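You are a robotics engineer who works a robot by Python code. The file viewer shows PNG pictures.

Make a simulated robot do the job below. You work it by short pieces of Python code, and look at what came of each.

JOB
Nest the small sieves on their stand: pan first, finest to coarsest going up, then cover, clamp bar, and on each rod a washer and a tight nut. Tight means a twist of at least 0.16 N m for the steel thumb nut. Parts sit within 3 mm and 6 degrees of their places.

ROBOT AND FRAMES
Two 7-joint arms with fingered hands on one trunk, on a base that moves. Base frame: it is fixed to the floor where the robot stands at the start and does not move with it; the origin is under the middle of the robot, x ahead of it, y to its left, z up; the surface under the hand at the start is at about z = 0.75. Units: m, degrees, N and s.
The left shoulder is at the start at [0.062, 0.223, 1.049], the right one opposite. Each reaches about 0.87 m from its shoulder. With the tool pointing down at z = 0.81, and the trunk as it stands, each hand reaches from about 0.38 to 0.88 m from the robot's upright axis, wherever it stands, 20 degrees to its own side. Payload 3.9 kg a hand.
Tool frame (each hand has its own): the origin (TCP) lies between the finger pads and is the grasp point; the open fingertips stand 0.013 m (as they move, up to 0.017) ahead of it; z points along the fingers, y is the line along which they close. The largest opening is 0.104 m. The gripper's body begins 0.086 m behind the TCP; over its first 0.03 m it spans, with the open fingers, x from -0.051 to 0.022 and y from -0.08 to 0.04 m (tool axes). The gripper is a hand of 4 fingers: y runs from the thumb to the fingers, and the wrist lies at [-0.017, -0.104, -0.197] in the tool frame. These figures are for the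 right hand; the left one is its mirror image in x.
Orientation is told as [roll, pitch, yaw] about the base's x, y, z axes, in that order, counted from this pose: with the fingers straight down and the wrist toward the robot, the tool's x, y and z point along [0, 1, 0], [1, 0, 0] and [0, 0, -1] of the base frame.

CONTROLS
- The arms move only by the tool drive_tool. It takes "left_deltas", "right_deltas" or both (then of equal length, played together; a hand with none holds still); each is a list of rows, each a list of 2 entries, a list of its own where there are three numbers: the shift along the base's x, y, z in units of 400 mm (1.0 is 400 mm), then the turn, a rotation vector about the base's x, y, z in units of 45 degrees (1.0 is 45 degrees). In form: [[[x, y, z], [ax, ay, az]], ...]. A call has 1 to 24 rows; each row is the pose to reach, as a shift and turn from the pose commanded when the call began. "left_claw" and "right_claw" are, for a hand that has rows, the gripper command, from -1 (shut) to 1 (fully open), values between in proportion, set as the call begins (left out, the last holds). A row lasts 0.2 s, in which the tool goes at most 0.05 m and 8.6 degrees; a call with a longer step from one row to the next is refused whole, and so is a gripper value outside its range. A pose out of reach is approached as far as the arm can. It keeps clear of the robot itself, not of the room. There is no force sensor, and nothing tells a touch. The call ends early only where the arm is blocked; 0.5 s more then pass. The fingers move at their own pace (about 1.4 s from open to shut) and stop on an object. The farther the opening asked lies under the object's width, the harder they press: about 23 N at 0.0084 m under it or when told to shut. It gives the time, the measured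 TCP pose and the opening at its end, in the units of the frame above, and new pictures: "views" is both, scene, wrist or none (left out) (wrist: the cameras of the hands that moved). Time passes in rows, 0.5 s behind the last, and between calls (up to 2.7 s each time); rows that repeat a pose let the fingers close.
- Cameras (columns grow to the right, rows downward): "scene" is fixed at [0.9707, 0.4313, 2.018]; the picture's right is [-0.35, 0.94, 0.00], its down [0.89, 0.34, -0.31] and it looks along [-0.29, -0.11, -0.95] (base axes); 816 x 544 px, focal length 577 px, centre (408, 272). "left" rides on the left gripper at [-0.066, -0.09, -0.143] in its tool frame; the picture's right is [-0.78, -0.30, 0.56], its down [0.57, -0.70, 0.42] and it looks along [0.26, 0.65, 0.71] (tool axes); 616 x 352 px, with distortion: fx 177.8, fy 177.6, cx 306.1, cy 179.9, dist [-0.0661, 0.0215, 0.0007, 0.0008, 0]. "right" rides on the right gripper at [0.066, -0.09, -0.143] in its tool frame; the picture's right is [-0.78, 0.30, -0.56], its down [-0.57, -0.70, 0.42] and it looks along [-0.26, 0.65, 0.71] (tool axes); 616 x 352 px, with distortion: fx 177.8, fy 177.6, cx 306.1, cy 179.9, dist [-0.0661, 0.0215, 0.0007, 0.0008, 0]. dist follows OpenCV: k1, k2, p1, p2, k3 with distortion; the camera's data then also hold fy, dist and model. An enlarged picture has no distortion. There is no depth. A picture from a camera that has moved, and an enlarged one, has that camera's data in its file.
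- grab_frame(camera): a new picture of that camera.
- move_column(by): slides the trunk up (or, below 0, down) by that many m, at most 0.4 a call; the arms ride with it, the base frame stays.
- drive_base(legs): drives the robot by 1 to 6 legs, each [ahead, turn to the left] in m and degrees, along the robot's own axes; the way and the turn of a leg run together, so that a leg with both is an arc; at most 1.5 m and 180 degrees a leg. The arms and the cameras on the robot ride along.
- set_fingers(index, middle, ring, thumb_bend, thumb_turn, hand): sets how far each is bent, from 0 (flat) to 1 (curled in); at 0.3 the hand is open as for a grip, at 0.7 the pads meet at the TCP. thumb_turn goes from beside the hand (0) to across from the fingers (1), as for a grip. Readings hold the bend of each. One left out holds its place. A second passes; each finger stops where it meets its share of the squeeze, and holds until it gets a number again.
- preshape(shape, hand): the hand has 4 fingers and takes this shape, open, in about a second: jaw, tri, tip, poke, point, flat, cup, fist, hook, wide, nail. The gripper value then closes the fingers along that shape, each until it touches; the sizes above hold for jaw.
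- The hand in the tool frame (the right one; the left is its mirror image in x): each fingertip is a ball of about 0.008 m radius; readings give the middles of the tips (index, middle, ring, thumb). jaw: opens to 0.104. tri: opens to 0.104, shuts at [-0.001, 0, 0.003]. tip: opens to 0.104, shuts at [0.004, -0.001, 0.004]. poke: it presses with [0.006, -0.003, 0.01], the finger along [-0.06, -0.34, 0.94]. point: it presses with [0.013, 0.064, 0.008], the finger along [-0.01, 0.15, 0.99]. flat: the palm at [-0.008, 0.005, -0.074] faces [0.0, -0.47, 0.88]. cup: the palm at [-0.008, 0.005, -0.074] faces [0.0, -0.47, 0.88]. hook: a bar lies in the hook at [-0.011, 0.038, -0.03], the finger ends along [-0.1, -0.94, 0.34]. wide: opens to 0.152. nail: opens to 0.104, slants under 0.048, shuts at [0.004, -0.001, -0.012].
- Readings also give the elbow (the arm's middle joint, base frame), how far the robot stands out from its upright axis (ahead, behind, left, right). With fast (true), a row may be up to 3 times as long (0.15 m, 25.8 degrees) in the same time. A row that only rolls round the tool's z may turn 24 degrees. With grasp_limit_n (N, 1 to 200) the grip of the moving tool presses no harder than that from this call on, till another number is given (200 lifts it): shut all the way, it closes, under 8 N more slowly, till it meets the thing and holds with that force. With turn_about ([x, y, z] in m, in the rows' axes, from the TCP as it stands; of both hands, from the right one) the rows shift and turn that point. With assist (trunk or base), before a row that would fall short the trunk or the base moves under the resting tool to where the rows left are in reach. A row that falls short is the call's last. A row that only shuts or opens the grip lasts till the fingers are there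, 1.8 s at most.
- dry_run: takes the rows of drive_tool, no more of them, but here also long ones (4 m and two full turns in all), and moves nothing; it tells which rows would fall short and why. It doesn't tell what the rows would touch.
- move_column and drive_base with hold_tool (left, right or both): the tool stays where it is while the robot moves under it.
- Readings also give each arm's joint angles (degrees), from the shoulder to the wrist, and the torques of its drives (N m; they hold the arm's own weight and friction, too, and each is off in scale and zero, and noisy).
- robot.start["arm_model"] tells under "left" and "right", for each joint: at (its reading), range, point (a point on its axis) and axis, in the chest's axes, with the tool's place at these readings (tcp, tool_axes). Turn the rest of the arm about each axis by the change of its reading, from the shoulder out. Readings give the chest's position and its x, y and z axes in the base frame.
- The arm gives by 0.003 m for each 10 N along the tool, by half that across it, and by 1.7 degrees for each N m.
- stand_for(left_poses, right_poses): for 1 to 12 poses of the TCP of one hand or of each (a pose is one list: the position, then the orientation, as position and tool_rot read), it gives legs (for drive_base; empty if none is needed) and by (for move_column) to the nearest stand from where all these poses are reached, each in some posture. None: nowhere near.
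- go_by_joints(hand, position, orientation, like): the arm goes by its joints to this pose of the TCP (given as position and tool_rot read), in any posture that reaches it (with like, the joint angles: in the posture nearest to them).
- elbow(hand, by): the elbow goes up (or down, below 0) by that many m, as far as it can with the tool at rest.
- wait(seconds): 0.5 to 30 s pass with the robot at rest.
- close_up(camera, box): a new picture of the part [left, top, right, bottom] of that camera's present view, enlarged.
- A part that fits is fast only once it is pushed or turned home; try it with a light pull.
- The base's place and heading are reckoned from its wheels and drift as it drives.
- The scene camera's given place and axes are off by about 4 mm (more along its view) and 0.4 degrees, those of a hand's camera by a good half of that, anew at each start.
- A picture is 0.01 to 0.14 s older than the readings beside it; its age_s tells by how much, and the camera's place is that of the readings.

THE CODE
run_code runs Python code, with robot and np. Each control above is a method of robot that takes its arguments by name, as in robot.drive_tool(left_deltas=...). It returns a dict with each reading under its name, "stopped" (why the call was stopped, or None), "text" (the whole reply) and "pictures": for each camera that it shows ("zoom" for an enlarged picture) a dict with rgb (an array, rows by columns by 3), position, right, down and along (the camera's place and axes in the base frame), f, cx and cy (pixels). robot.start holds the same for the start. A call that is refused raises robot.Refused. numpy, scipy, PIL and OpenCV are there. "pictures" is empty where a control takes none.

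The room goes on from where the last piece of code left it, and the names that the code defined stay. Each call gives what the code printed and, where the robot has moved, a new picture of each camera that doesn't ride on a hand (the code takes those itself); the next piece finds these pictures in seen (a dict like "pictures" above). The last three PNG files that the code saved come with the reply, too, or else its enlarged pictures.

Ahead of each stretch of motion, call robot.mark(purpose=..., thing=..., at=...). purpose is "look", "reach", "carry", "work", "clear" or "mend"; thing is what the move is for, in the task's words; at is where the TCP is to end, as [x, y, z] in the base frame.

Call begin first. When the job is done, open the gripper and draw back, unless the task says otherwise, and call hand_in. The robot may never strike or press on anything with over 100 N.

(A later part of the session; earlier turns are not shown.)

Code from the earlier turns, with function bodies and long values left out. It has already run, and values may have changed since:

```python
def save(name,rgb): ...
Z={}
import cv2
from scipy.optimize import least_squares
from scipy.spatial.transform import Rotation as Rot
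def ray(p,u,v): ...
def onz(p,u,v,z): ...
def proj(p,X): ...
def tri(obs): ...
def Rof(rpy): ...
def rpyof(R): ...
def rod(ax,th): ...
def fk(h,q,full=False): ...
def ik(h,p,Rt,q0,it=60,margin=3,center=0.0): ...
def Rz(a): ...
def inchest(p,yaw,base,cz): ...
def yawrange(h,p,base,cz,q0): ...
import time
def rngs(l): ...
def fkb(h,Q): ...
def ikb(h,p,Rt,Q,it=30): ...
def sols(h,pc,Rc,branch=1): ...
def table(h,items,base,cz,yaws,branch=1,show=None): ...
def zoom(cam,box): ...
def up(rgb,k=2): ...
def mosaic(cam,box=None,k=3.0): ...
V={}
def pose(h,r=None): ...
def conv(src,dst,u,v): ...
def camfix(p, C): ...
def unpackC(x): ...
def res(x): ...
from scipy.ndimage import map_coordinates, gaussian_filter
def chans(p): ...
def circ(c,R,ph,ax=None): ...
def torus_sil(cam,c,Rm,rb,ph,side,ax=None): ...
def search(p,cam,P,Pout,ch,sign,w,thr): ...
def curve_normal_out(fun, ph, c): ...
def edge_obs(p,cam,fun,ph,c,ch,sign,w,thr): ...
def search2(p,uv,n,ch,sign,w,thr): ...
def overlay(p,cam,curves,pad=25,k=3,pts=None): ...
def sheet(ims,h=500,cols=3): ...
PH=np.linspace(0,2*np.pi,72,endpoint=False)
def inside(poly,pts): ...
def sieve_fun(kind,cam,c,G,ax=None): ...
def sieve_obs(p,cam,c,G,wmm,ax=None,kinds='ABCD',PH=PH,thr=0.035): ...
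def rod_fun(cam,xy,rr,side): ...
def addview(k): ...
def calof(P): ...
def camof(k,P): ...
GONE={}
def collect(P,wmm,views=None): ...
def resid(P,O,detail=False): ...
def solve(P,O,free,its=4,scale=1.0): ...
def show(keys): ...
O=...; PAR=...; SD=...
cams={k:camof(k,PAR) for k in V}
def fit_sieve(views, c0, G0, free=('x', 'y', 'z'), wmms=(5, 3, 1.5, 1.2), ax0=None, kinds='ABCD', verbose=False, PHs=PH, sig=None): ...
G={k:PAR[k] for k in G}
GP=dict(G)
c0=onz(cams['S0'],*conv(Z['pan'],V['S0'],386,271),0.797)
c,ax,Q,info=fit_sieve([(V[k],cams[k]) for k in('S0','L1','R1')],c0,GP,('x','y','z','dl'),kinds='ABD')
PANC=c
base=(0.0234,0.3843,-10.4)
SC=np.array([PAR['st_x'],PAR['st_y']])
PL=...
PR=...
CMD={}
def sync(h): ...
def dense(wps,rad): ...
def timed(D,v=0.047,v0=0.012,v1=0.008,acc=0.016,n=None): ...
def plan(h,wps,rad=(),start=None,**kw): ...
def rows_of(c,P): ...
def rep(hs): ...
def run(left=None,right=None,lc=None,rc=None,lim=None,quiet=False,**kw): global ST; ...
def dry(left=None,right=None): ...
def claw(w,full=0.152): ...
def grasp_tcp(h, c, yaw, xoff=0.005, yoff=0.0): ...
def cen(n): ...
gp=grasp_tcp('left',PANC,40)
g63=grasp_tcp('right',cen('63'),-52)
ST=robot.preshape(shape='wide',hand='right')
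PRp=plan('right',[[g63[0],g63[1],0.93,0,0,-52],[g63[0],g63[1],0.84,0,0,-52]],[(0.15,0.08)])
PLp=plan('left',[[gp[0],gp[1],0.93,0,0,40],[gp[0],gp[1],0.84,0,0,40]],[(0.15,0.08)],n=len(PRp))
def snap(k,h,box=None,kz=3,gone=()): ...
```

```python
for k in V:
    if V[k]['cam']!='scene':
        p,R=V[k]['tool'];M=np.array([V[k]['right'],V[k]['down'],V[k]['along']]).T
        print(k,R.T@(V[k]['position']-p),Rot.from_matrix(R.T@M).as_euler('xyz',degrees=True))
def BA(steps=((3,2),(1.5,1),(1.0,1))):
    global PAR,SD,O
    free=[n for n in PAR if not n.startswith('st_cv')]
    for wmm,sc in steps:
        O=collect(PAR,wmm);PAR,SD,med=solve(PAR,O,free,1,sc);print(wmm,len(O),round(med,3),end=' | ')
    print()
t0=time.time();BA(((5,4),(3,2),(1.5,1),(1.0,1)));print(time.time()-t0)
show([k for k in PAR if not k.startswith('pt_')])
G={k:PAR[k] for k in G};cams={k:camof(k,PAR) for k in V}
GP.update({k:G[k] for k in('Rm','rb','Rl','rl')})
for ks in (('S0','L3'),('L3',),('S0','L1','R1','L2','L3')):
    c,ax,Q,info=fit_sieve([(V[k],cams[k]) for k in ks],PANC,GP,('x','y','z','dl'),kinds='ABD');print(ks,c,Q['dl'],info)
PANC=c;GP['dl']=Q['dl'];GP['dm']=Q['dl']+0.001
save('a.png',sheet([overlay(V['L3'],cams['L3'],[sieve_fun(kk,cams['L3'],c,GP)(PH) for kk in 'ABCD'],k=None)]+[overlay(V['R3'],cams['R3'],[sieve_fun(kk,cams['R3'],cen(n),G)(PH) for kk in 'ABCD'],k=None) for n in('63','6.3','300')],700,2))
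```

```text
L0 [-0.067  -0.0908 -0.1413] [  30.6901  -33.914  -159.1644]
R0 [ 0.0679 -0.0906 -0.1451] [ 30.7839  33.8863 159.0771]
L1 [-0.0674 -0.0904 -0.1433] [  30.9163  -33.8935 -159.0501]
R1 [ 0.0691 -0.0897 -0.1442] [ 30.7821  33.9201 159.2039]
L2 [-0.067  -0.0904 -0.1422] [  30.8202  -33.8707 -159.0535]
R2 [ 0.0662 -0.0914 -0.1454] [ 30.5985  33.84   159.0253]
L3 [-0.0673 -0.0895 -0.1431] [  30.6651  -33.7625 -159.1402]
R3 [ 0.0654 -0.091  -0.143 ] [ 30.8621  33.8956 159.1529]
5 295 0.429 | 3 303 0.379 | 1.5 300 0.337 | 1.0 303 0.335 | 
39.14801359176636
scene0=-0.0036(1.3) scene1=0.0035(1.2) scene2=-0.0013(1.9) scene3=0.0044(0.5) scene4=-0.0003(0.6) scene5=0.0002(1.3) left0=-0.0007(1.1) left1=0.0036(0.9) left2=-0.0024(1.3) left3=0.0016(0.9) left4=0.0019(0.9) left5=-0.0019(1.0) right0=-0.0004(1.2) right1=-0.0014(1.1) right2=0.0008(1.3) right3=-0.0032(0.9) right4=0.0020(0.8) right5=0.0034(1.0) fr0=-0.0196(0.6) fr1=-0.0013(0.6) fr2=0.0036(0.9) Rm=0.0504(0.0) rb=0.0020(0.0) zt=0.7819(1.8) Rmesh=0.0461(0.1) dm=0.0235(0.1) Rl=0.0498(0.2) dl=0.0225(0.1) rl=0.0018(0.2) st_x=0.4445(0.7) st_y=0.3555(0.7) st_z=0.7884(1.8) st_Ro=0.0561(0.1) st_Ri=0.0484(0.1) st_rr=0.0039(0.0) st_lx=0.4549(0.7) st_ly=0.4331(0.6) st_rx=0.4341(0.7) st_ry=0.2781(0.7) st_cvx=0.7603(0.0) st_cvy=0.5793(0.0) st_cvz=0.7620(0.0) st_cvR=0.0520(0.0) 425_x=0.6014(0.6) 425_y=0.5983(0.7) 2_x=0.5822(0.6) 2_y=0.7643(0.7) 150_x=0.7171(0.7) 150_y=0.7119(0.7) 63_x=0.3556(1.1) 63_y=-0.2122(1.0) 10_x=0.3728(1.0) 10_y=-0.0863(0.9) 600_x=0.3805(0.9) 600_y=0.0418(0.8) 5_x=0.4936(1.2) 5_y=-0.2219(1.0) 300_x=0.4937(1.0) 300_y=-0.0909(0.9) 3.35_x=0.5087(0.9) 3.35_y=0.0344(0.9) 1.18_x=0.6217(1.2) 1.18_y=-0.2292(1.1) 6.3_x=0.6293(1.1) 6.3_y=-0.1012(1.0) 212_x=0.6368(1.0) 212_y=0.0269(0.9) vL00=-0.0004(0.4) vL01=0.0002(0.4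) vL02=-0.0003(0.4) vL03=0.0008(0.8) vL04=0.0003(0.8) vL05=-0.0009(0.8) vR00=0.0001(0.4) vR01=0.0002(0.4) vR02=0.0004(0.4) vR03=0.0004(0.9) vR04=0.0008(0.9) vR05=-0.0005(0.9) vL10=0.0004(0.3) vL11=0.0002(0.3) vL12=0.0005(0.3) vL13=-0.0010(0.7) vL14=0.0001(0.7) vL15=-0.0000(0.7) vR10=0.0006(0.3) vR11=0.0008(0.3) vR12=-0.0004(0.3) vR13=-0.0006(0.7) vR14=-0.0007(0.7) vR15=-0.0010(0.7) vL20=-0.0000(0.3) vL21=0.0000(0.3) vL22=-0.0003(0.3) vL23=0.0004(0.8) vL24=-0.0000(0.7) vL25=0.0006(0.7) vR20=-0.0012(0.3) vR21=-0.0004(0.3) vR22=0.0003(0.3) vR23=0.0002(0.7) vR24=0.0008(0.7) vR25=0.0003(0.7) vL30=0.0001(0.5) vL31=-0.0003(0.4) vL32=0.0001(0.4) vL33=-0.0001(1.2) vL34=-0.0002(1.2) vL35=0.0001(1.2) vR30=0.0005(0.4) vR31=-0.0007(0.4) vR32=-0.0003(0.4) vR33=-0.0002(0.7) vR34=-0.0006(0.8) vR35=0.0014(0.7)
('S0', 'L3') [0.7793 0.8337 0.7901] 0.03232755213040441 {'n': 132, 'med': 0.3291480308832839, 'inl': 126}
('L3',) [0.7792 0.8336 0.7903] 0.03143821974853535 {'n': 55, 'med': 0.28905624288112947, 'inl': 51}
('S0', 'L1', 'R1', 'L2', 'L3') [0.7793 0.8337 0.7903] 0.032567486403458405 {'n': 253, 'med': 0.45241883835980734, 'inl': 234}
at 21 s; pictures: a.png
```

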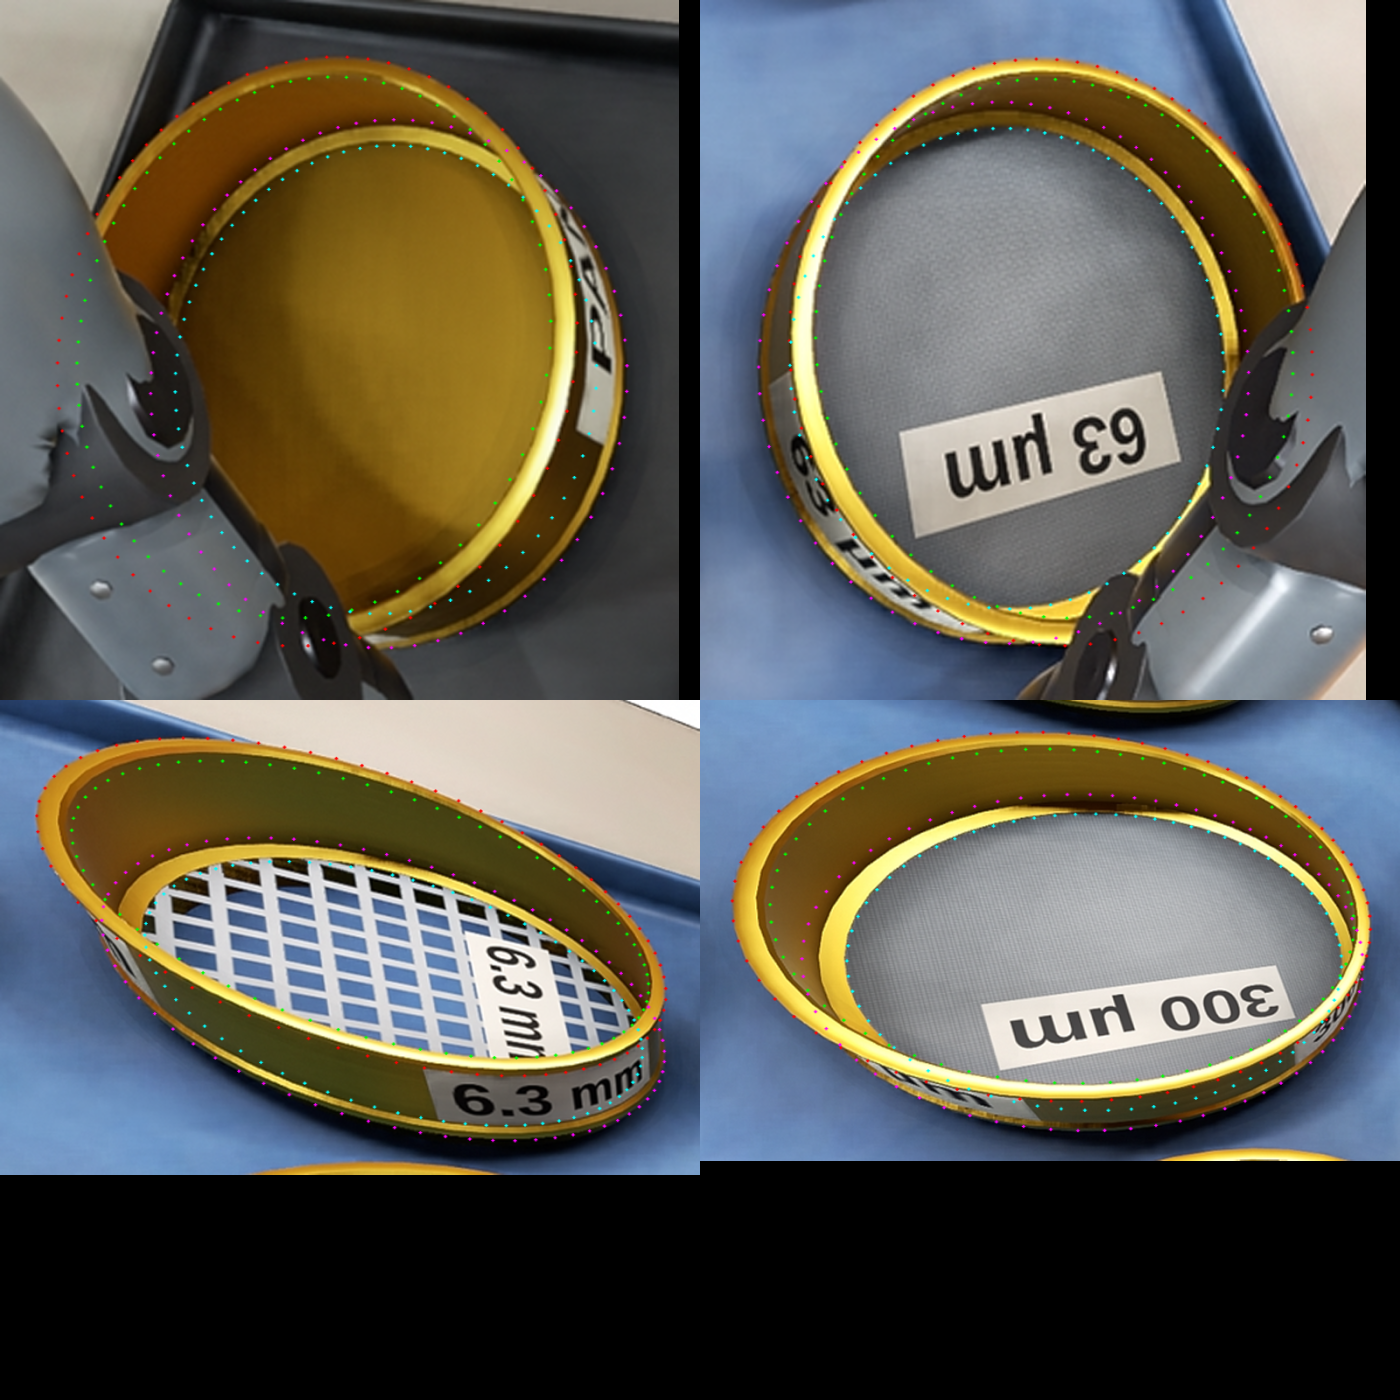

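```python
MOUNT={}
def mounts():
    for h in('left','right'):
        ks=[k for k in V if V[k]['cam']==h]
        t=np.mean([V[k]['tool'][1].T@(V[k]['position']-V[k]['tool'][0]) for k in ks],0)
        R=Rot.from_matrix([V[k]['tool'][1].T@np.array([V[k]['right'],V[k]['down'],V[k]['along']]).T for k in ks]).mean().as_matrix()
        MOUNT[h]=(t,R)
mounts()
def tcp_cam(p):
    t,Rm=MOUNT[p['cam']];M=np.array([p['right'],p['down'],p['along']]).T;R=Rot.from_matrix(M@Rm.T).as_matrix()
    return p['position']-R@t,R
for k in ('L2','R2','L3','R3'): print(k,np.round(1000*(tcp_cam(V[k])[0]-V[k]['cmd'][:3]),1),np.round(1000*(V[k]['tool'][0]-V[k]['cmd'][:3]),1))
gp=grasp_tcp('left',PANC,40);gp[2]=PANC[2]-0.010
robot.mark(purpose='reach',thing='pan',at=list(map(float,gp)))
run(plan('left',[[*gp,0,0,40]],v=0.025))
run([CMD['left']],lc=-1,lim=12)
print(ST['left_fingertips'],ST['left_bend'])
def look(h,kz=4,box=None):
    if box is None: box=[215,100,425,335] if h=='left' else [190,100,400,335]
    p=mosaic(h,box,kz);p['frame']=1;chans(p)
    if h!='scene': p['cmd']=CMD[h].copy();p['tool']=pose(h)
    return p,camfix(p,calof(PAR))
p,cam=look('left');save('a.png',p['rgb'])
c,ax,Q,info=fit_sieve([(p,cam)],PANC,GP,('x','y','z'),kinds='ABD');print(c,info,np.round(1000*(tcp_cam(p)[0]-CMD['left'][:3]),1))
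```

```text
L2 [ 0.   0.  -0.2] [0. 0. 0.]
R2 [-1.2 -0.7  0.8] [0. 0. 0.]
L3 [ 1.8  0.3 -2.1] [ 1.4  0.2 -2.4]
R3 [-3.8 -0.6  0.3] [-2.4  0.3  1.6]
left at [ 0.7835  0.8277  0.7799  0.      0.1    40.1   ] err mm [ 1.  -2.1 -0.4] deg [0.  0.1 0.1] open 0.1251 q [42.6, 57.3, -29.8, 40.3, -137.5, 53.4, -137.5] elb [0.3576, 0.7646, 1.0564]
t 21.7 chest [0.025, 0.3841, 1.1427] stopped None
left at [ 0.7826  0.8296  0.7813 -0.1     0.     40.1   ] err mm [ 0.1 -0.2  1. ] deg [-0.1  0.   0.1] open 0.1043 q [42.7, 57.3, -29.8, 40.2, -137.5, 53.4, -137.6] elb [0.3576, 0.7646, 1.0564]
t 23.2 chest [0.0244, 0.384, 1.1428] stopped None
[[-0.0118, 0.0592, 0.0035], [0.011, 0.0565, 0.0034], [0.0343, 0.0522, 0.0001], [-0.0003, -0.0632, -0.0002]] [0.3, 0.33, 0.36, 0.23, 0.98]
[0.7805 0.8362 0.786 ] {'n': 53, 'med': 0.5394001426766941, 'inl': 32} [ 2.6 -0.4  0.1]
at 23 s; pictures: scene, a.png
```

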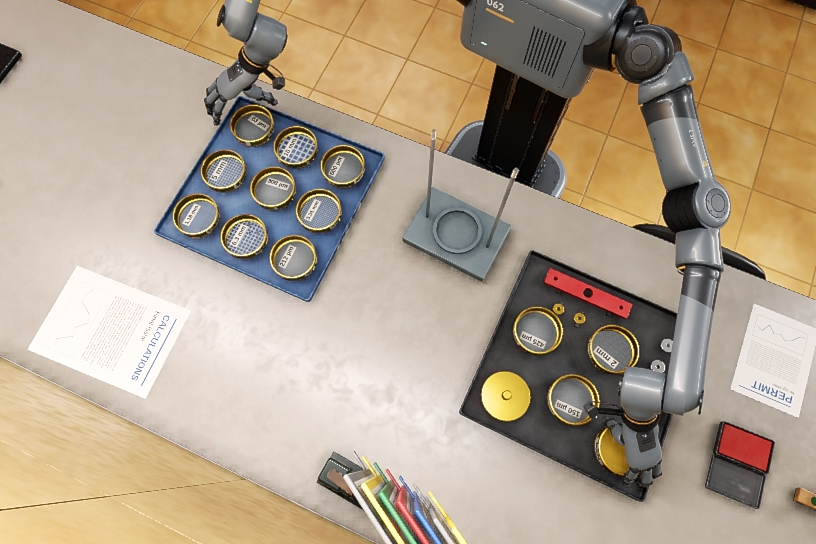

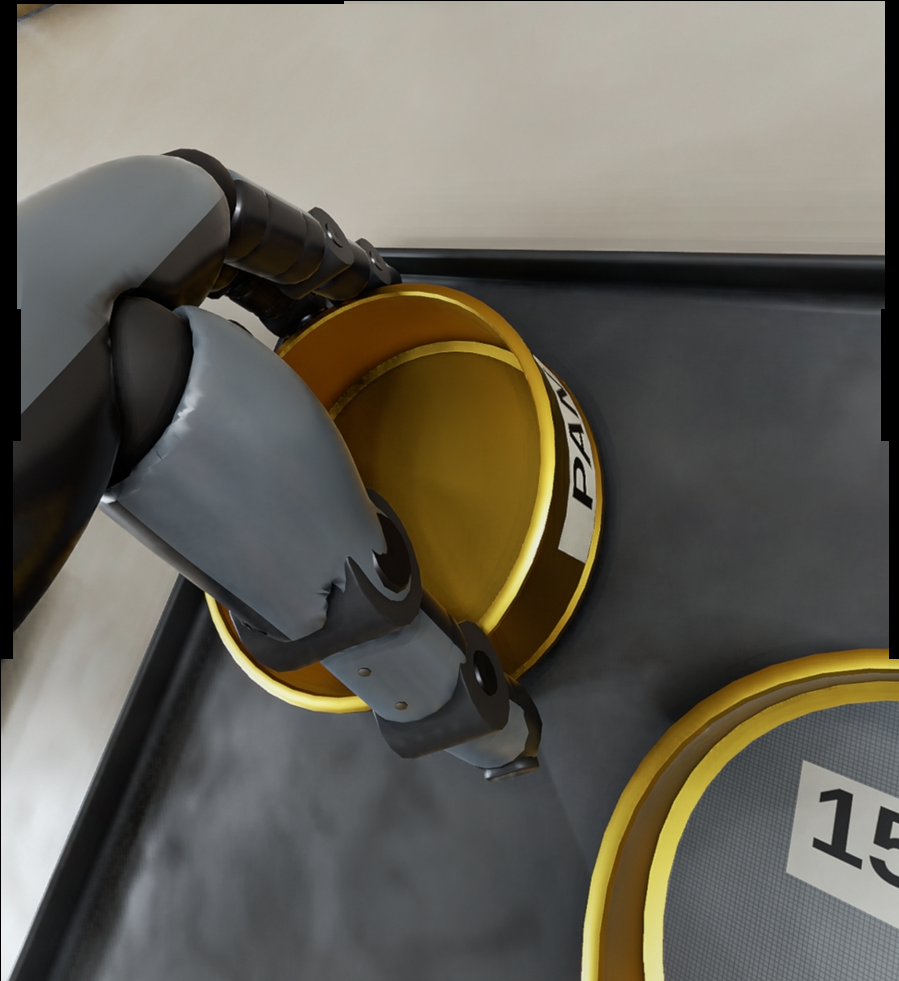

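```python
def chans(p):
    if 'yel' not in p:
        f=p['rgb'].astype(np.float32);f=cv2.GaussianBlur(f,(0,0),0.7)
        p['yel']=((f[...,0]+f[...,1])/2-f[...,2])/((f[...,0]+f[...,1])/2+f[...,2]+30)
        p['gry']=f.mean(2)/255
    return p
def lin(p):
    # same picture with a linear brass measure, which does not pull edges toward the dark side
    q={k:v for k,v in p.items() if k!='yel'};f=cv2.GaussianBlur(p['rgb'].astype(np.float32),(0,0),0.7)
    q['yel']=((f[...,0]+f[...,1])/2-f[...,2])/200;return q
PH2=np.linspace(0,2*np.pi,144,endpoint=False)
R3=lin(V['R3'])
for n in ('10','300','63','5','6.3'):
    c,ax,Q,info=fit_sieve([(R3,cams['R3']),(lin(V['S0']),cams['S0']),(lin(V['R1']),cams['R1'])],cen(n),G,('x','y','z','Rm','rb','Rmesh','dm','Rl','dl'),wmms=(1.5,1,0.8),PHs=PH2)
    print(n,np.round(1000*(c-cen(n)),1),{k:round(1000*Q[k],2) for k in G if k!='zt'},info)
c,ax,Q,info=fit_sieve([(lin(p),cam)],PANC,GP,('x','y','z','a','b'),kinds='ABD',PHs=PH2);print(c,ax[:,2],info)
save('a.png',overlay(p,cam,[sieve_fun(kk,cam,c,GP,ax)(PH) for kk in 'ABD'],k=2.5))
zz=zoom('right',[10,55,130,125]);save('b.png',up(zz['rgb']))
```

```text
10 [0.1 0.  0.2] {'Rm': np.float64(50.46), 'rb': np.float64(1.77), 'Rmesh': np.float64(45.97), 'dm': np.float64(22.49), 'Rl': np.float64(49.95), 'dl': np.float64(21.1), 'rl': np.float64(1.78)} {'n': 624, 'med': 0.20455589835127783, 'inl': 622}
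300 [-0.   0.   0.1] {'Rm': np.float64(50.37), 'rb': np.float64(1.83), 'Rmesh': np.float64(46.12), 'dm': np.float64(22.97), 'Rl': np.float64(49.87), 'dl': np.float64(20.95), 'rl': np.float64(1.78)} {'n': 813, 'med': 0.19166919124120355, 'inl': 799}
63 [0.1 0.1 0.2] {'Rm': np.float64(50.45), 'rb': np.float64(1.77), 'Rmesh': np.float64(46.02), 'dm': np.float64(22.74), 'Rl': np.float64(49.96), 'dl': np.float64(20.67), 'rl': np.float64(1.78)} {'n': 419, 'med': 0.18666539864988693, 'inl': 415}
5 [ 0.1 -0.   0.3] {'Rm': np.float64(50.44), 'rb': np.float64(1.73), 'Rmesh': np.float64(46.01), 'dm': np.float64(23.02), 'Rl': np.float64(49.99), 'dl': np.float64(21.03), 'rl': np.float64(1.78)} {'n': 646, 'med': 0.207586524535322, 'inl': 637}
6.3 [0.1 0.1 0. ] {'Rm': np.float64(50.36), 'rb': np.float64(1.8), 'Rmesh': np.float64(46.0), 'dm': np.float64(22.58), 'Rl': np.float64(50.02), 'dl': np.float64(20.03), 'rl': np.float64(1.78)} {'n': 657, 'med': 0.22117073789319816, 'inl': 653}
[0.7799 0.8355 0.7869] [-0.0107 -0.0397  0.9992] {'n': 118, 'med': 0.602285962898939, 'inl': 85}
at 23 s; pictures: a.png, b.png
```

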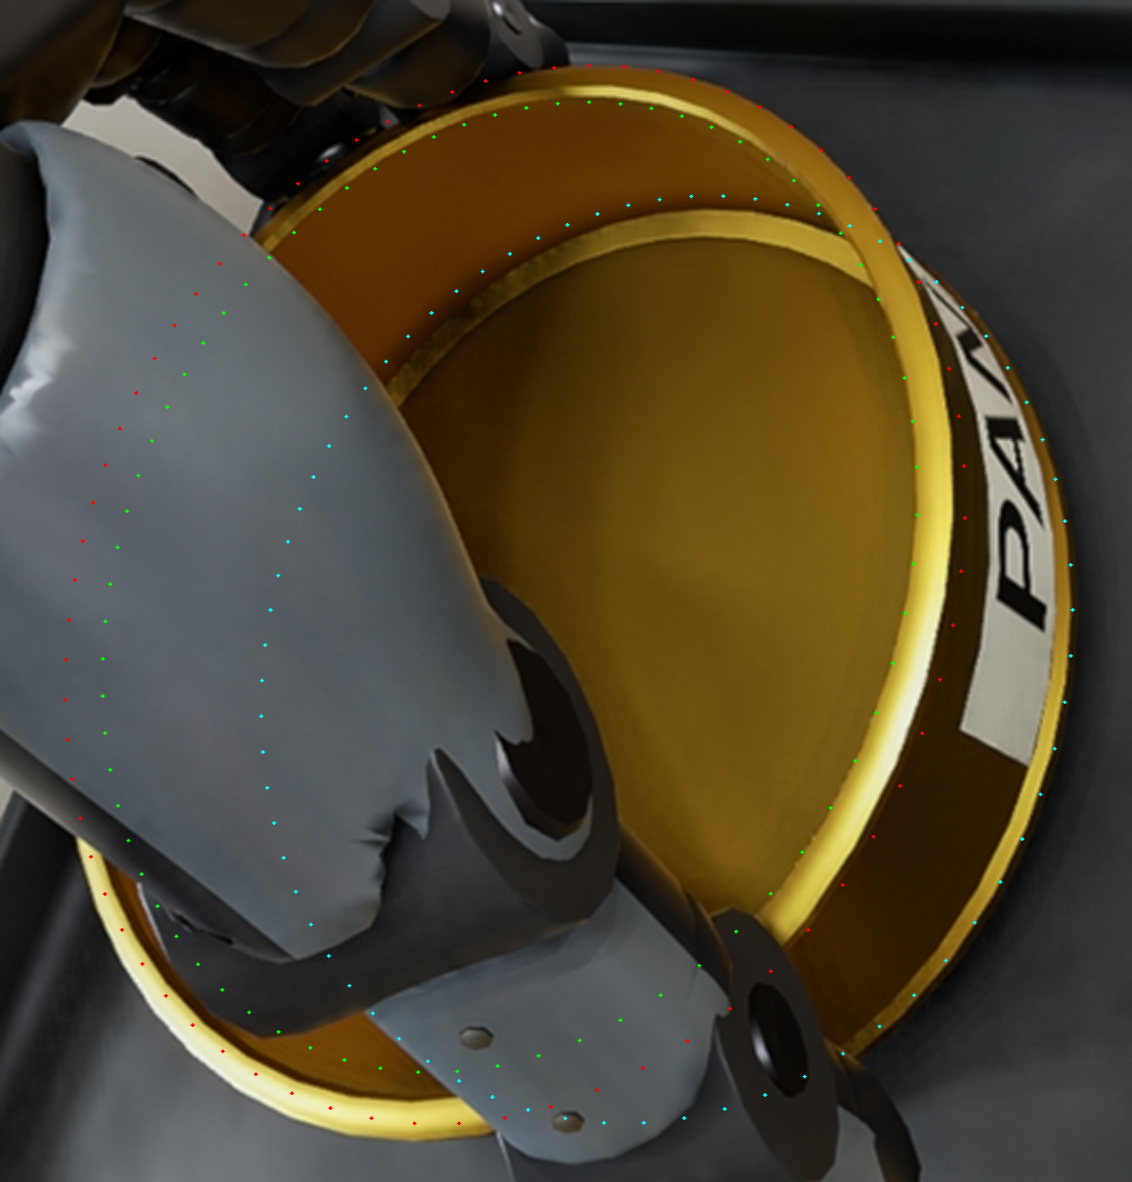

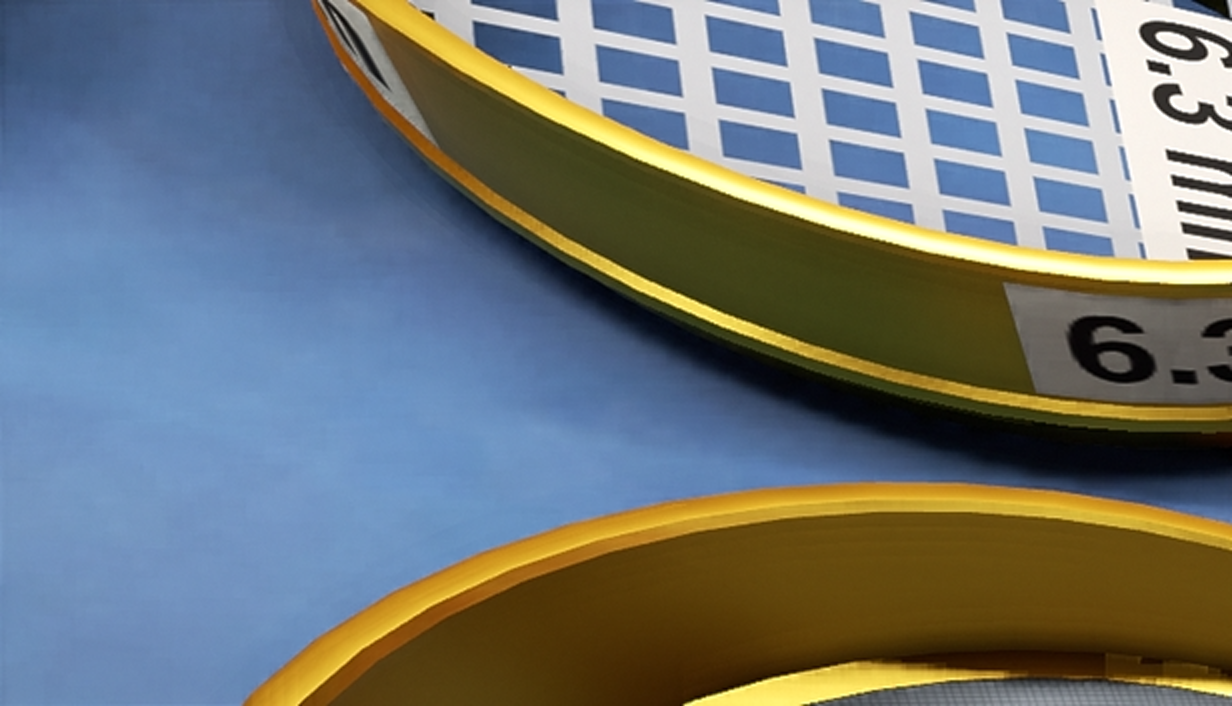

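```python
GC=dict(Rm=0.05044,rb=0.00177,Rmesh=0.046,dm=0.0227,Rl=0.04995,dl=0.0208,rl=0.00178)
GPC=dict(GC);GPC.update(dl=0.0308,dm=0.033)
def vis_sets(cam,c,Gm,ax,PHs,allA=True):
    F={k:sieve_fun(k,cam,c,Gm,ax) for k in 'ABCD'};U={k:proj(cam,F[k](PHs)) for k in F}
    ppm=cam['f']/((np.array(c)-cam['position'])@cam['along'])/1000;mg=1.0*ppm
    vis=dict(A=np.abs(inside(U['D'],U['A']))>mg if allA else inside(U['D'],U['A'])<-mg,B=inside(U['C'],U['B'])>mg,C=inside(U['B'],U['C'])>mg,D=inside(U['A'],U['D'])<-mg)
    return F,U,vis,ppm
def coarse(views,c0,Gm,ax=None,kinds='ABCD',rng=(6,6,6),step=0.75):
    g=[np.arange(-r,r+.01,step)/1000 if r else np.array([0.]) for r in rng];Dl=np.array(np.meshgrid(*g,indexing='ij')).reshape(3,-1).T;sc=np.zeros(len(Dl))
    for p,cam in views:
        F,U,vis,ppm=vis_sets(cam,c0,Gm,ax,PH)
        im=cv2.GaussianBlur(p['yel'],(0,0),max(0.7,0.3*ppm));gx=cv2.Sobel(im,cv2.CV_32F,1,0)/8*ppm;gy=cv2.Sobel(im,cv2.CV_32F,0,1)/8*ppm
        for k in kinds:
            if vis[k].sum()<2: continue
            ph=PH[vis[k]];P=F[k](ph);uv=proj(cam,P);tg=proj(cam,F[k](ph+1e-3))-uv;n=np.c_[tg[:,1],-tg[:,0]];n/=np.linalg.norm(n,axis=1)[:,None]
            n*=np.sign(((uv-U[k].mean(0))*n).sum(1))[:,None]*(-1 if k in'AD' else 1)
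            u=proj(cam,(P[None]+Dl[:,None]).reshape(-1,3)).reshape(len(Dl),-1,2)
            gg=map_coordinates(gx,[u[...,1],u[...,0]],order=1)*n[:,0]+map_coordinates(gy,[u[...,1],u[...,0]],order=1)*n[:,1]
            sc+=np.tanh(np.clip(gg,0,None)/0.25).sum(1)
    return np.array(c0)+Dl[np.argmax(sc)]
def sieve_obs(p,cam,c,G,wmm,ax=None,kinds='ABCD',PH=PH,thr=0.035):
    if (np.array(c)-cam['position'])@cam['along']<0.06: return []
    F,U,vis,ppm=vis_sets(cam,c,G,ax,PH,allA=p.get('allA',False));out=[]
    for k in kinds:
        if vis[k].sum()<3: continue
        ph=PH[vis[k]];cc=np.array(c)-(np.array([0,0,1.]) if ax is None else ax[:,2])*(G['dl'] if k in 'CD' else 0)
        t,n,ok=edge_obs(p,cam,F[k],ph,cc,'yel',-1 if k in 'AD' else 1,max(2,wmm*ppm),thr if ppm<2.5 else thr*0.7)
        if ok.sum()>=3: out.append((k,ph[ok],t[ok],n[ok]))
    return out
def held(p,cam,c0,Gm,kinds='ABCD',ax0=None,rng=(6,6,6),tilt=True):
    q=lin(p);q['allA']=True
    c=coarse([(q,cam)],c0,Gm,ax0,kinds,rng)
    c,ax,Q,info=fit_sieve([(q,cam)],c,Gm,('x','y','z','a','b') if tilt else('x','y','z'),wmms=(1.5,1,0.6),ax0=ax0,kinds=kinds,PHs=PH2)
    return c,ax,info
for tilt in (False,True):
    c,ax,info=held(p,cam,PANC,GPC,'ABD',tilt=tilt);print(c,np.degrees(ax[:2,2]),info)
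save('a.png',overlay(p,cam,[sieve_fun(kk,cam,c,GPC,ax)(PH) for kk in 'ABD'],k=2.5))
c2,ax2,info=held(V['L3'],cams['L3'],PANC,GPC,'ABD');print(c2,np.degrees(ax2[:2,2]),info)
```

```text
[0.7798 0.8354 0.7876] [0. 0.] {'n': 132, 'med': 0.4313291059371468, 'inl': 102}
[0.7797 0.8352 0.7875] [-0.5384 -1.0868] {'n': 144, 'med': 0.5520642932842669, 'inl': 96}
[0.7795 0.834  0.7891] [-0.4032 -0.6951] {'n': 166, 'med': 0.44300403820636547, 'inl': 160}
at 23 s; pictures: a.png
```

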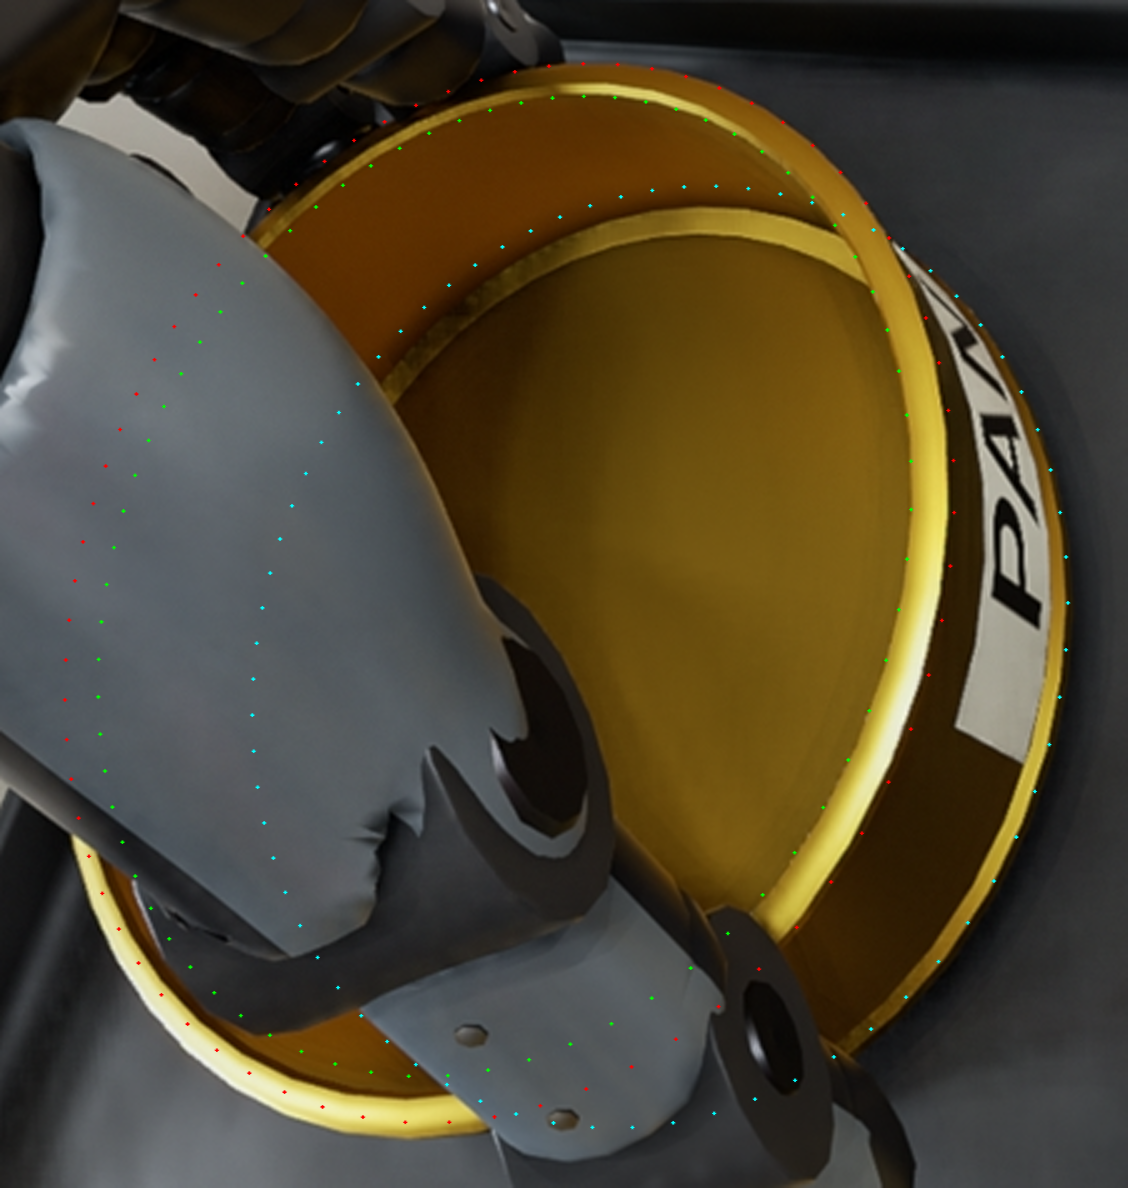

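```python
def gradmag(p):
    if 'gm' not in p:
        f=np.sqrt(cv2.GaussianBlur(p['rgb'].astype(np.float32),(0,0),0.7)/255)
        gx=cv2.Sobel(f,cv2.CV_32F,1,0)/8;gy=cv2.Sobel(f,cv2.CV_32F,0,1)/8
        p['gm']=np.sqrt((gx**2+gy**2).sum(2))
    return p['gm']
R3h=mosaic('right',[0,0,340,352],6);R3h['frame']=1;camh=dict(cams['R3']);camh.update(f=R3h['f'],cx=R3h['cx'],cy=R3h['cy'])
def prof(p,cam,c,dphi,rr=np.arange(42,55,0.05),zz=np.arange(4,-34,-0.05)):
    v=cam['position']-c;ph=np.arctan2(v[1],v[0])+np.radians(dphi)
    RR,ZZ=np.meshgrid(rr/1000,zz/1000);P=c+np.c_[RR.ravel()*np.cos(ph),RR.ravel()*np.sin(ph),ZZ.ravel()]
    u=proj(cam,P).astype(np.float32);return cv2.remap(p['rgb'],u[:,0].reshape(RR.shape),u[:,1].reshape(RR.shape),cv2.INTER_CUBIC)
def grid(im):
    im=im.copy()
    for r in range(42,55): im[:,int((r-42)*20)]=im[:,int((r-42)*20)]//2+(100 if r%5==0 else 25)
    for z in range(4,-34,-1): im[int((4-z)*20)]=im[int((4-z)*20)]//2+(100 if z%5==0 else 25)
    return im
rowsA=[np.hstack([grid(prof(R3h,camh,cen(n),d)) for n,d in lst]) for lst in ([('10',0),('10',90),('10',180),('63',-60),('300',0),('6.3',0)],[('300',180),('6.3',180),('5',0),('5',180),('300',90),('6.3',-90)])]
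save('a.png',rowsA[0]);save('b.png',rowsA[1])
```

```text
at 23 s; pictures: a.png, b.png
```

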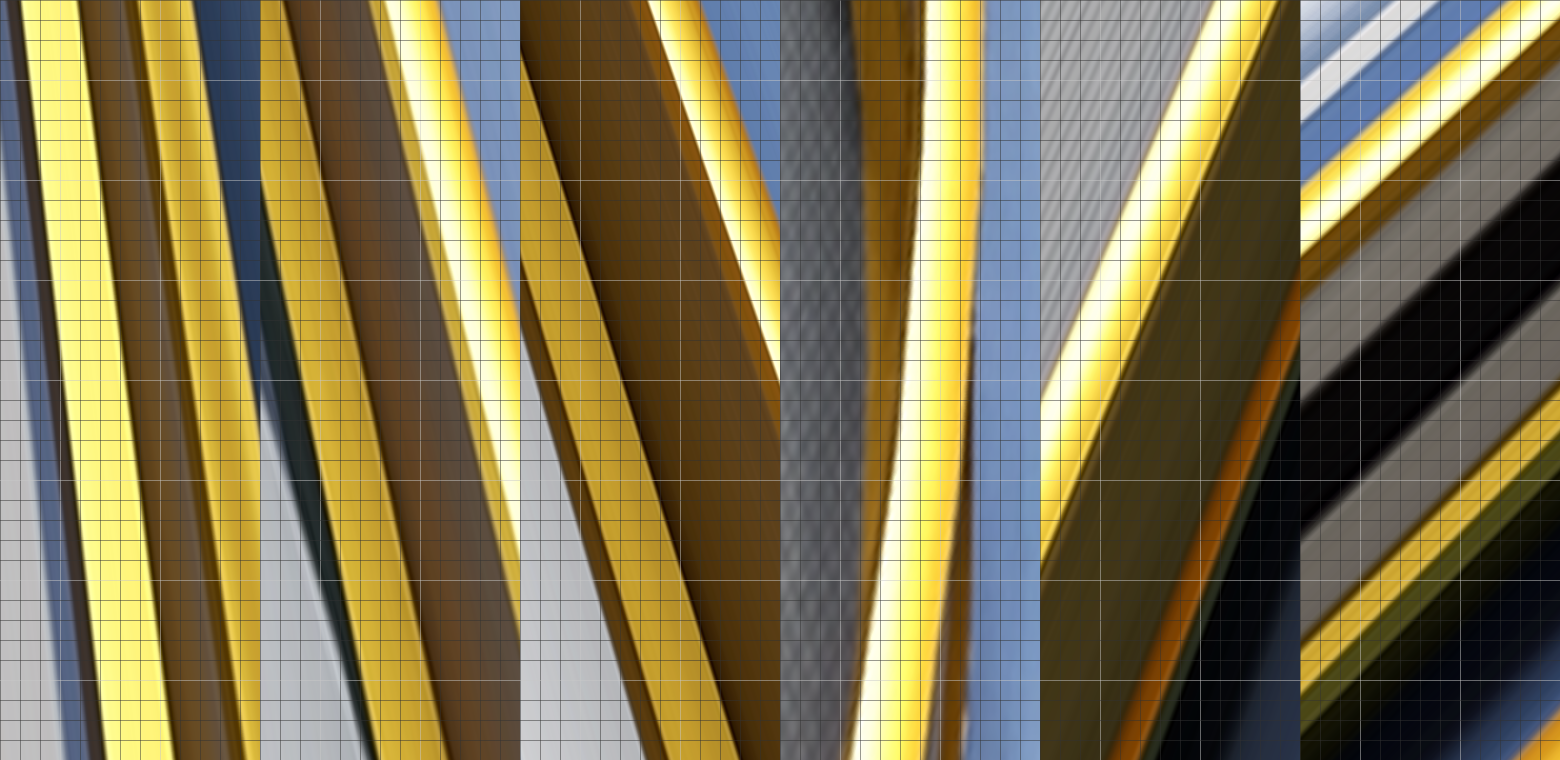

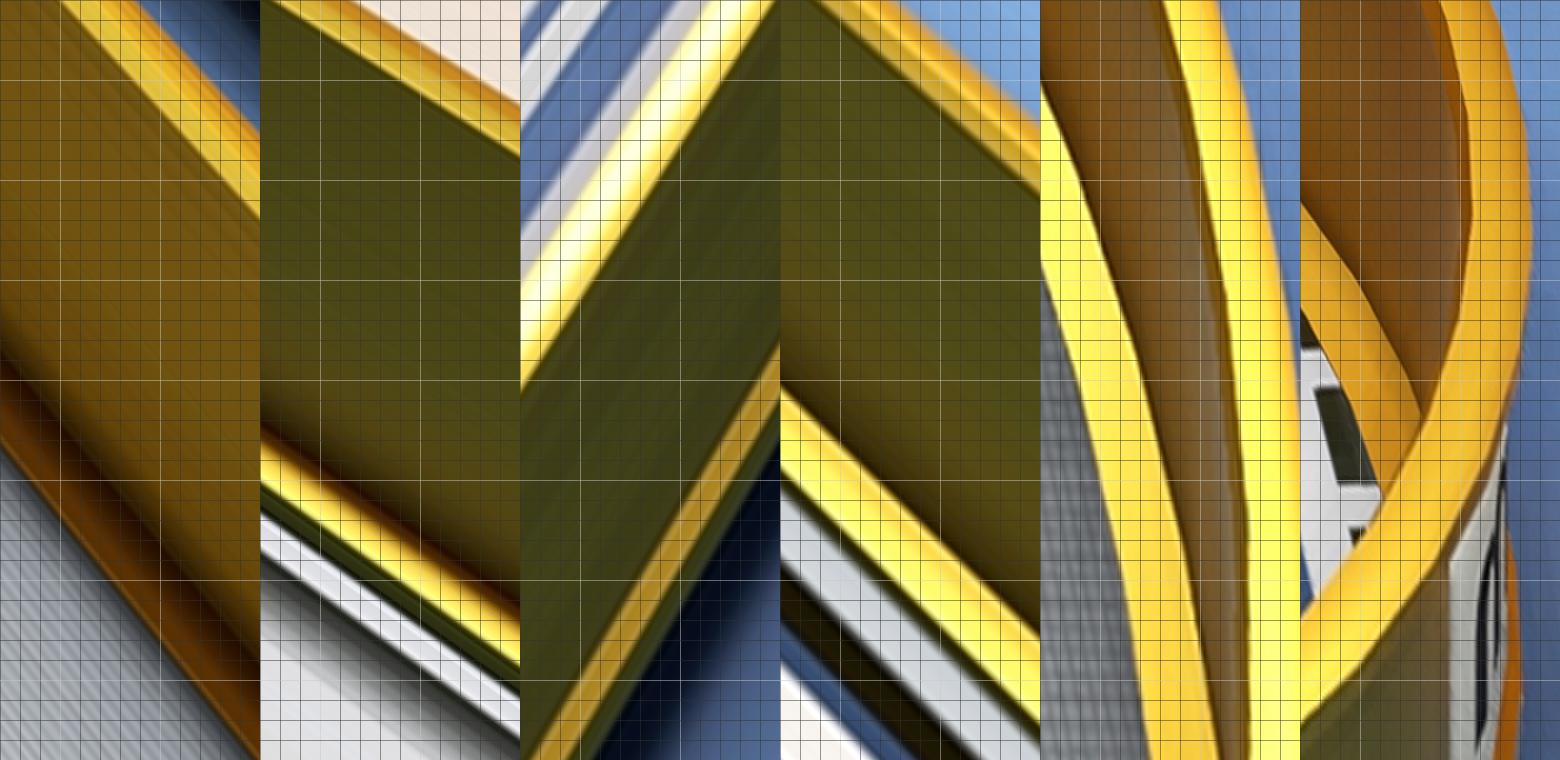

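```python
def lin(p):
    q={k:v for k,v in p.items() if k!='yel'};f=p['rgb'].astype(np.float32)
    y=((f[...,0]+f[...,1])/2-f[...,2])/200;hl=np.clip((np.minimum(f[...,0],f[...,1])-222)/20,0,1)
    y=np.minimum(np.maximum(y,0.45*hl),0.45)
    q['yel']=cv2.GaussianBlur(y,(0,0),0.7);return q
def held(p,cam,c0,Gm,kinds='ABCD',ax0=None,rng=(6,6,6),tilt=True):
    q=lin(p)
    c=coarse([(q,cam)],c0,Gm,ax0,kinds,rng)
    c,ax,Q,info=fit_sieve([(q,cam)],c,Gm,('x','y','z','a','b') if tilt else('x','y','z'),wmms=(1.5,1,0.6),ax0=ax0,kinds=kinds,PHs=PH2)
    return c,ax,info
chans(R3h);Rl=lin(R3h);S0l=lin(V['S0'])
for n in ('10','300','63','5'):
    c,ax,Q,info=fit_sieve([(Rl,camh),(S0l,cams['S0']),(lin(V['R1']),cams['R1'])],cen(n),GC,('x','y','z','Rm','rb','Rmesh','dm','Rl','dl'),wmms=(1,0.6),PHs=PH2)
    print(n,np.round(1000*(c-cen(n)),1),{k:round(float(1000*Q[k]),2) for k in GC},info)
    c,ax,info=held(R3h,camh,cen(n),GC,rng=(2,2,2));print('   single',np.round(1000*(c-cen(n)),1),np.degrees(ax[:2,2]),info)
c,ax,Q,info=fit_sieve([(S0l,cams['S0']),(lin(V['L3']),cams['L3']),(lin(V['L2']),cams['L2']),(lin(V['R2']),cams['R2'])],PANC,GPC,('x','y','z','dl'),wmms=(1.5,1),kinds='ABD',PHs=PH2);print(c,Q['dl'],info)
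GPC['dl']=Q['dl']
for tilt in (False,True):
    c,ax,info=held(p,cam,PANC,GPC,'ABD',tilt=tilt);print(c,np.degrees(ax[:2,2]),info)
save('a.png',overlay(p,cam,[sieve_fun(kk,cam,c,GPC,ax)(PH) for kk in 'ABD'],k=2))
```

```text
10 [-0.2  0.4 -0.2] {'Rm': 50.41, 'rb': 1.92, 'Rmesh': 46.07, 'dm': 22.53, 'Rl': 50.15, 'dl': 20.0, 'rl': 1.78} {'n': 615, 'med': 0.4709870083534902, 'inl': 552}
   single [-0.3  0.3  0.2] [ 0.0083 -0.1182] {'n': 266, 'med': 0.2995785631987278, 'inl': 265}
300 [-0.3  0.4 -0.1] {'Rm': 50.47, 'rb': 1.76, 'Rmesh': 46.07, 'dm': 22.82, 'Rl': 49.84, 'dl': 20.56, 'rl': 1.78} {'n': 807, 'med': 0.42532016854912247, 'inl': 734}
   single [-0.3  0.4 -0.2] [-0.012  -0.0837] {'n': 271, 'med': 0.4090919998470421, 'inl': 253}
63 [-0.1  0.3  0.1] {'Rm': 50.45, 'rb': 1.64, 'Rmesh': 46.05, 'dm': 23.29, 'Rl': 49.91, 'dl': 20.62, 'rl': 1.78} {'n': 414, 'med': 0.2758911227847225, 'inl': 406}
   single [-0.1  0.2 -0.4] [-0.1125  0.0543] {'n': 219, 'med': 0.3491821339507212, 'inl': 217}
5 [-0.1  0.1 -0.2] {'Rm': 50.5, 'rb': 1.71, 'Rmesh': 46.01, 'dm': 23.12, 'Rl': 49.82, 'dl': 20.92, 'rl': 1.78} {'n': 644, 'med': 0.3351107478710466, 'inl': 631}
   single [-0.   0.1 -0.5] [-0.102  -0.1519] {'n': 274, 'med': 0.43545981608125994, 'inl': 267}
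[0.7794 0.8335 0.79  ] 0.029509294934670544 {'n': 329, 'med': 0.2297798226691562, 'inl': 325}
[0.7788 0.8341 0.7896] [0. 0.] {'n': 105, 'med': 0.34587503028412947, 'inl': 96}
[0.7789 0.8342 0.7897] [0.4467 0.5171] {'n': 105, 'med': 0.2619633153099789, 'inl': 99}
at 23 s; pictures: a.png
```

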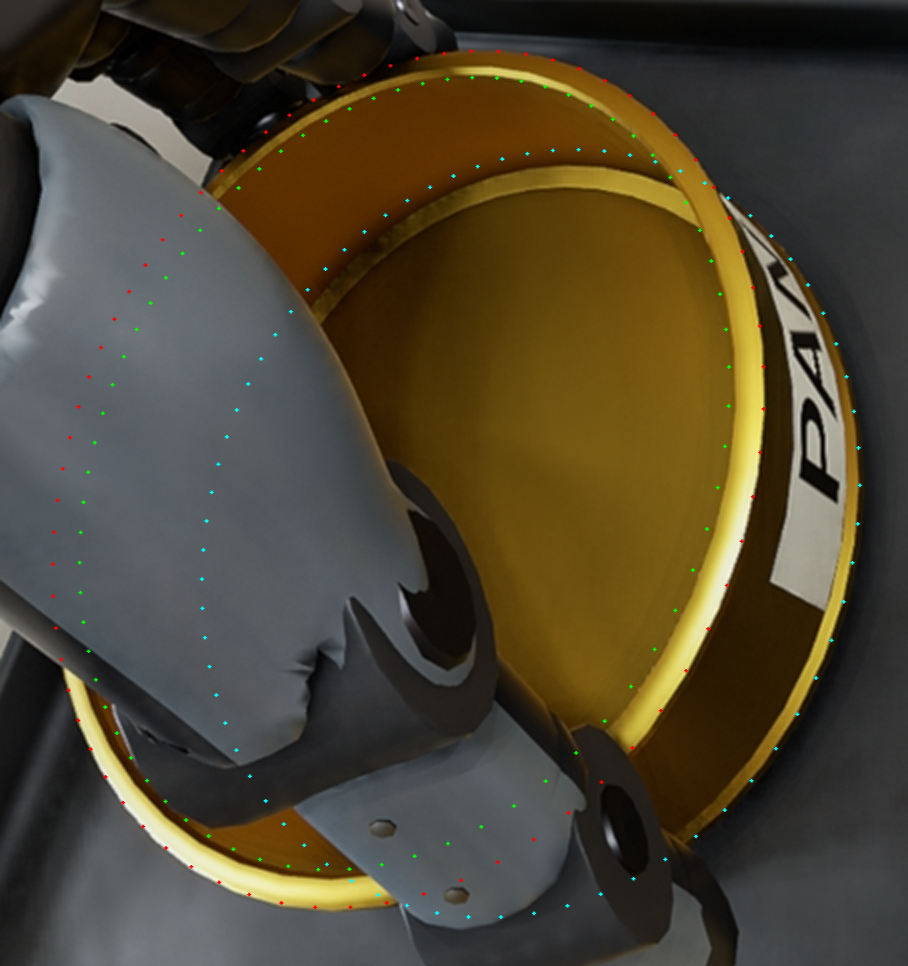

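```python
RODTOP=1.152
def rods(): return np.array([[PAR['st_lx'],PAR['st_ly']],[PAR['st_rx'],PAR['st_ry']]])
def SCf(): return np.array([PAR['st_x'],PAR['st_y']])
def hand_spheres(h,part=None,op=0.07):
    S=[(x,y,z,0.012) for x in(0.013,-0.011,-0.037) for y,z in((op,0),(op,-0.025),(op-0.012,-0.05))]
    S+=[(0,-op,0,0.012),(0,-op,-0.025,0.014),(0,-op+0.012,-0.055,0.02)]
    S+=[(x,y,z,0.024) for x in(0.001,-0.027) for y,z in((0.025,-0.075),(-0.01,-0.09),(-0.04,-0.115))]
    S+=[(-0.017,-0.065,-0.145,0.048),(-0.017,-0.104,-0.197,0.068),(0.066,-0.098,-0.155,0.028)]
    S=np.array(S)
    if h=='left': S[:,0]*=-1
    if part is not None:
        c,R,zb=part;ph=np.linspace(0,2*np.pi,36,endpoint=False)
        for z in (c[2],zb): S=np.vstack([S,np.c_[c[0]+R*np.cos(ph),c[1]+R*np.sin(ph),np.full(36,z),np.full(36,0.001)]])
    return S
def rodclear(h,P,part=None,op=0.07):
    S=hand_spheres(h,part,op);P=np.vstack([CMD[h],P]);Pd=np.vstack([np.linspace(P[i],P[i+1],5)[:-1] for i in range(len(P)-1)]+[P[-1:]]);best=(9,)
    for i,q in enumerate(Pd):
        X=q[:3]+S[:,:3]@Rof(q[3:]).T
        for rd in rods():
            d=np.sqrt(((X[:,:2]-rd)**2).sum(1)+np.clip(X[:,2]-RODTOP,0,None)**2)-S[:,3]-0.004;j=d.argmin()
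            if d[j]<best[0]: best=(round(float(d[j]),4),i//4,int(j))
    return best
def in_tool(p,cam,c,ax):
    # pose of the held part in the tool frame, from the camera alone
    t,R=tcp_cam(p);return R.T@(c-t),R.T@ax[:,2]
ct,at=in_tool(p,cam,c,ax);print(ct,at)
HELD=dict(ct=ct,at=at)
YAW=dict(left=-3.,right=-12.)
def tcp_for(h,centre,ct,rpy): return np.array(centre)-Rof(rpy)@ct
rpy=[0,0,YAW['left']];SC=SCf()
hov=tcp_for('left',[*SC,0.7884+0.038+0.010],ct,rpy);print(hov)
g=CMD['left']
P1=plan('left',[[g[0],g[1],0.90,0,0,40],[0.50,0.555,1.212,0,0,5],[hov[0],hov[1],1.212,*rpy],[hov[0],hov[1],1.16,*rpy]],[(0.07,0.1),(0.12,0.06),(0.018,0.03)],v1=0.02)
P2=plan('left',[[*hov,*rpy]],start=P1[-1],v0=0.02)
print(len(P1),len(P2),rodclear('left',np.vstack([P1,P2]),(ct,0.0522,ct[2]+0.038),0.06));dry(np.vstack([P1,P2]))
```

```text
[ 0.0076 -0.0017 -0.0092] [ 0.0008  0.0107 -0.9999]
[0.4458 0.3478 0.8272]
20 9 (0.0184, 18, 57)
every row is in reach
left fingertips at the last pose, as now bent (base frame): [[0.504, 0.333, 0.824], [0.502, 0.356, 0.823], [0.5, 0.379, 0.827], [0.383, 0.351, 0.827]]
at 23 s; pictures: scene
```

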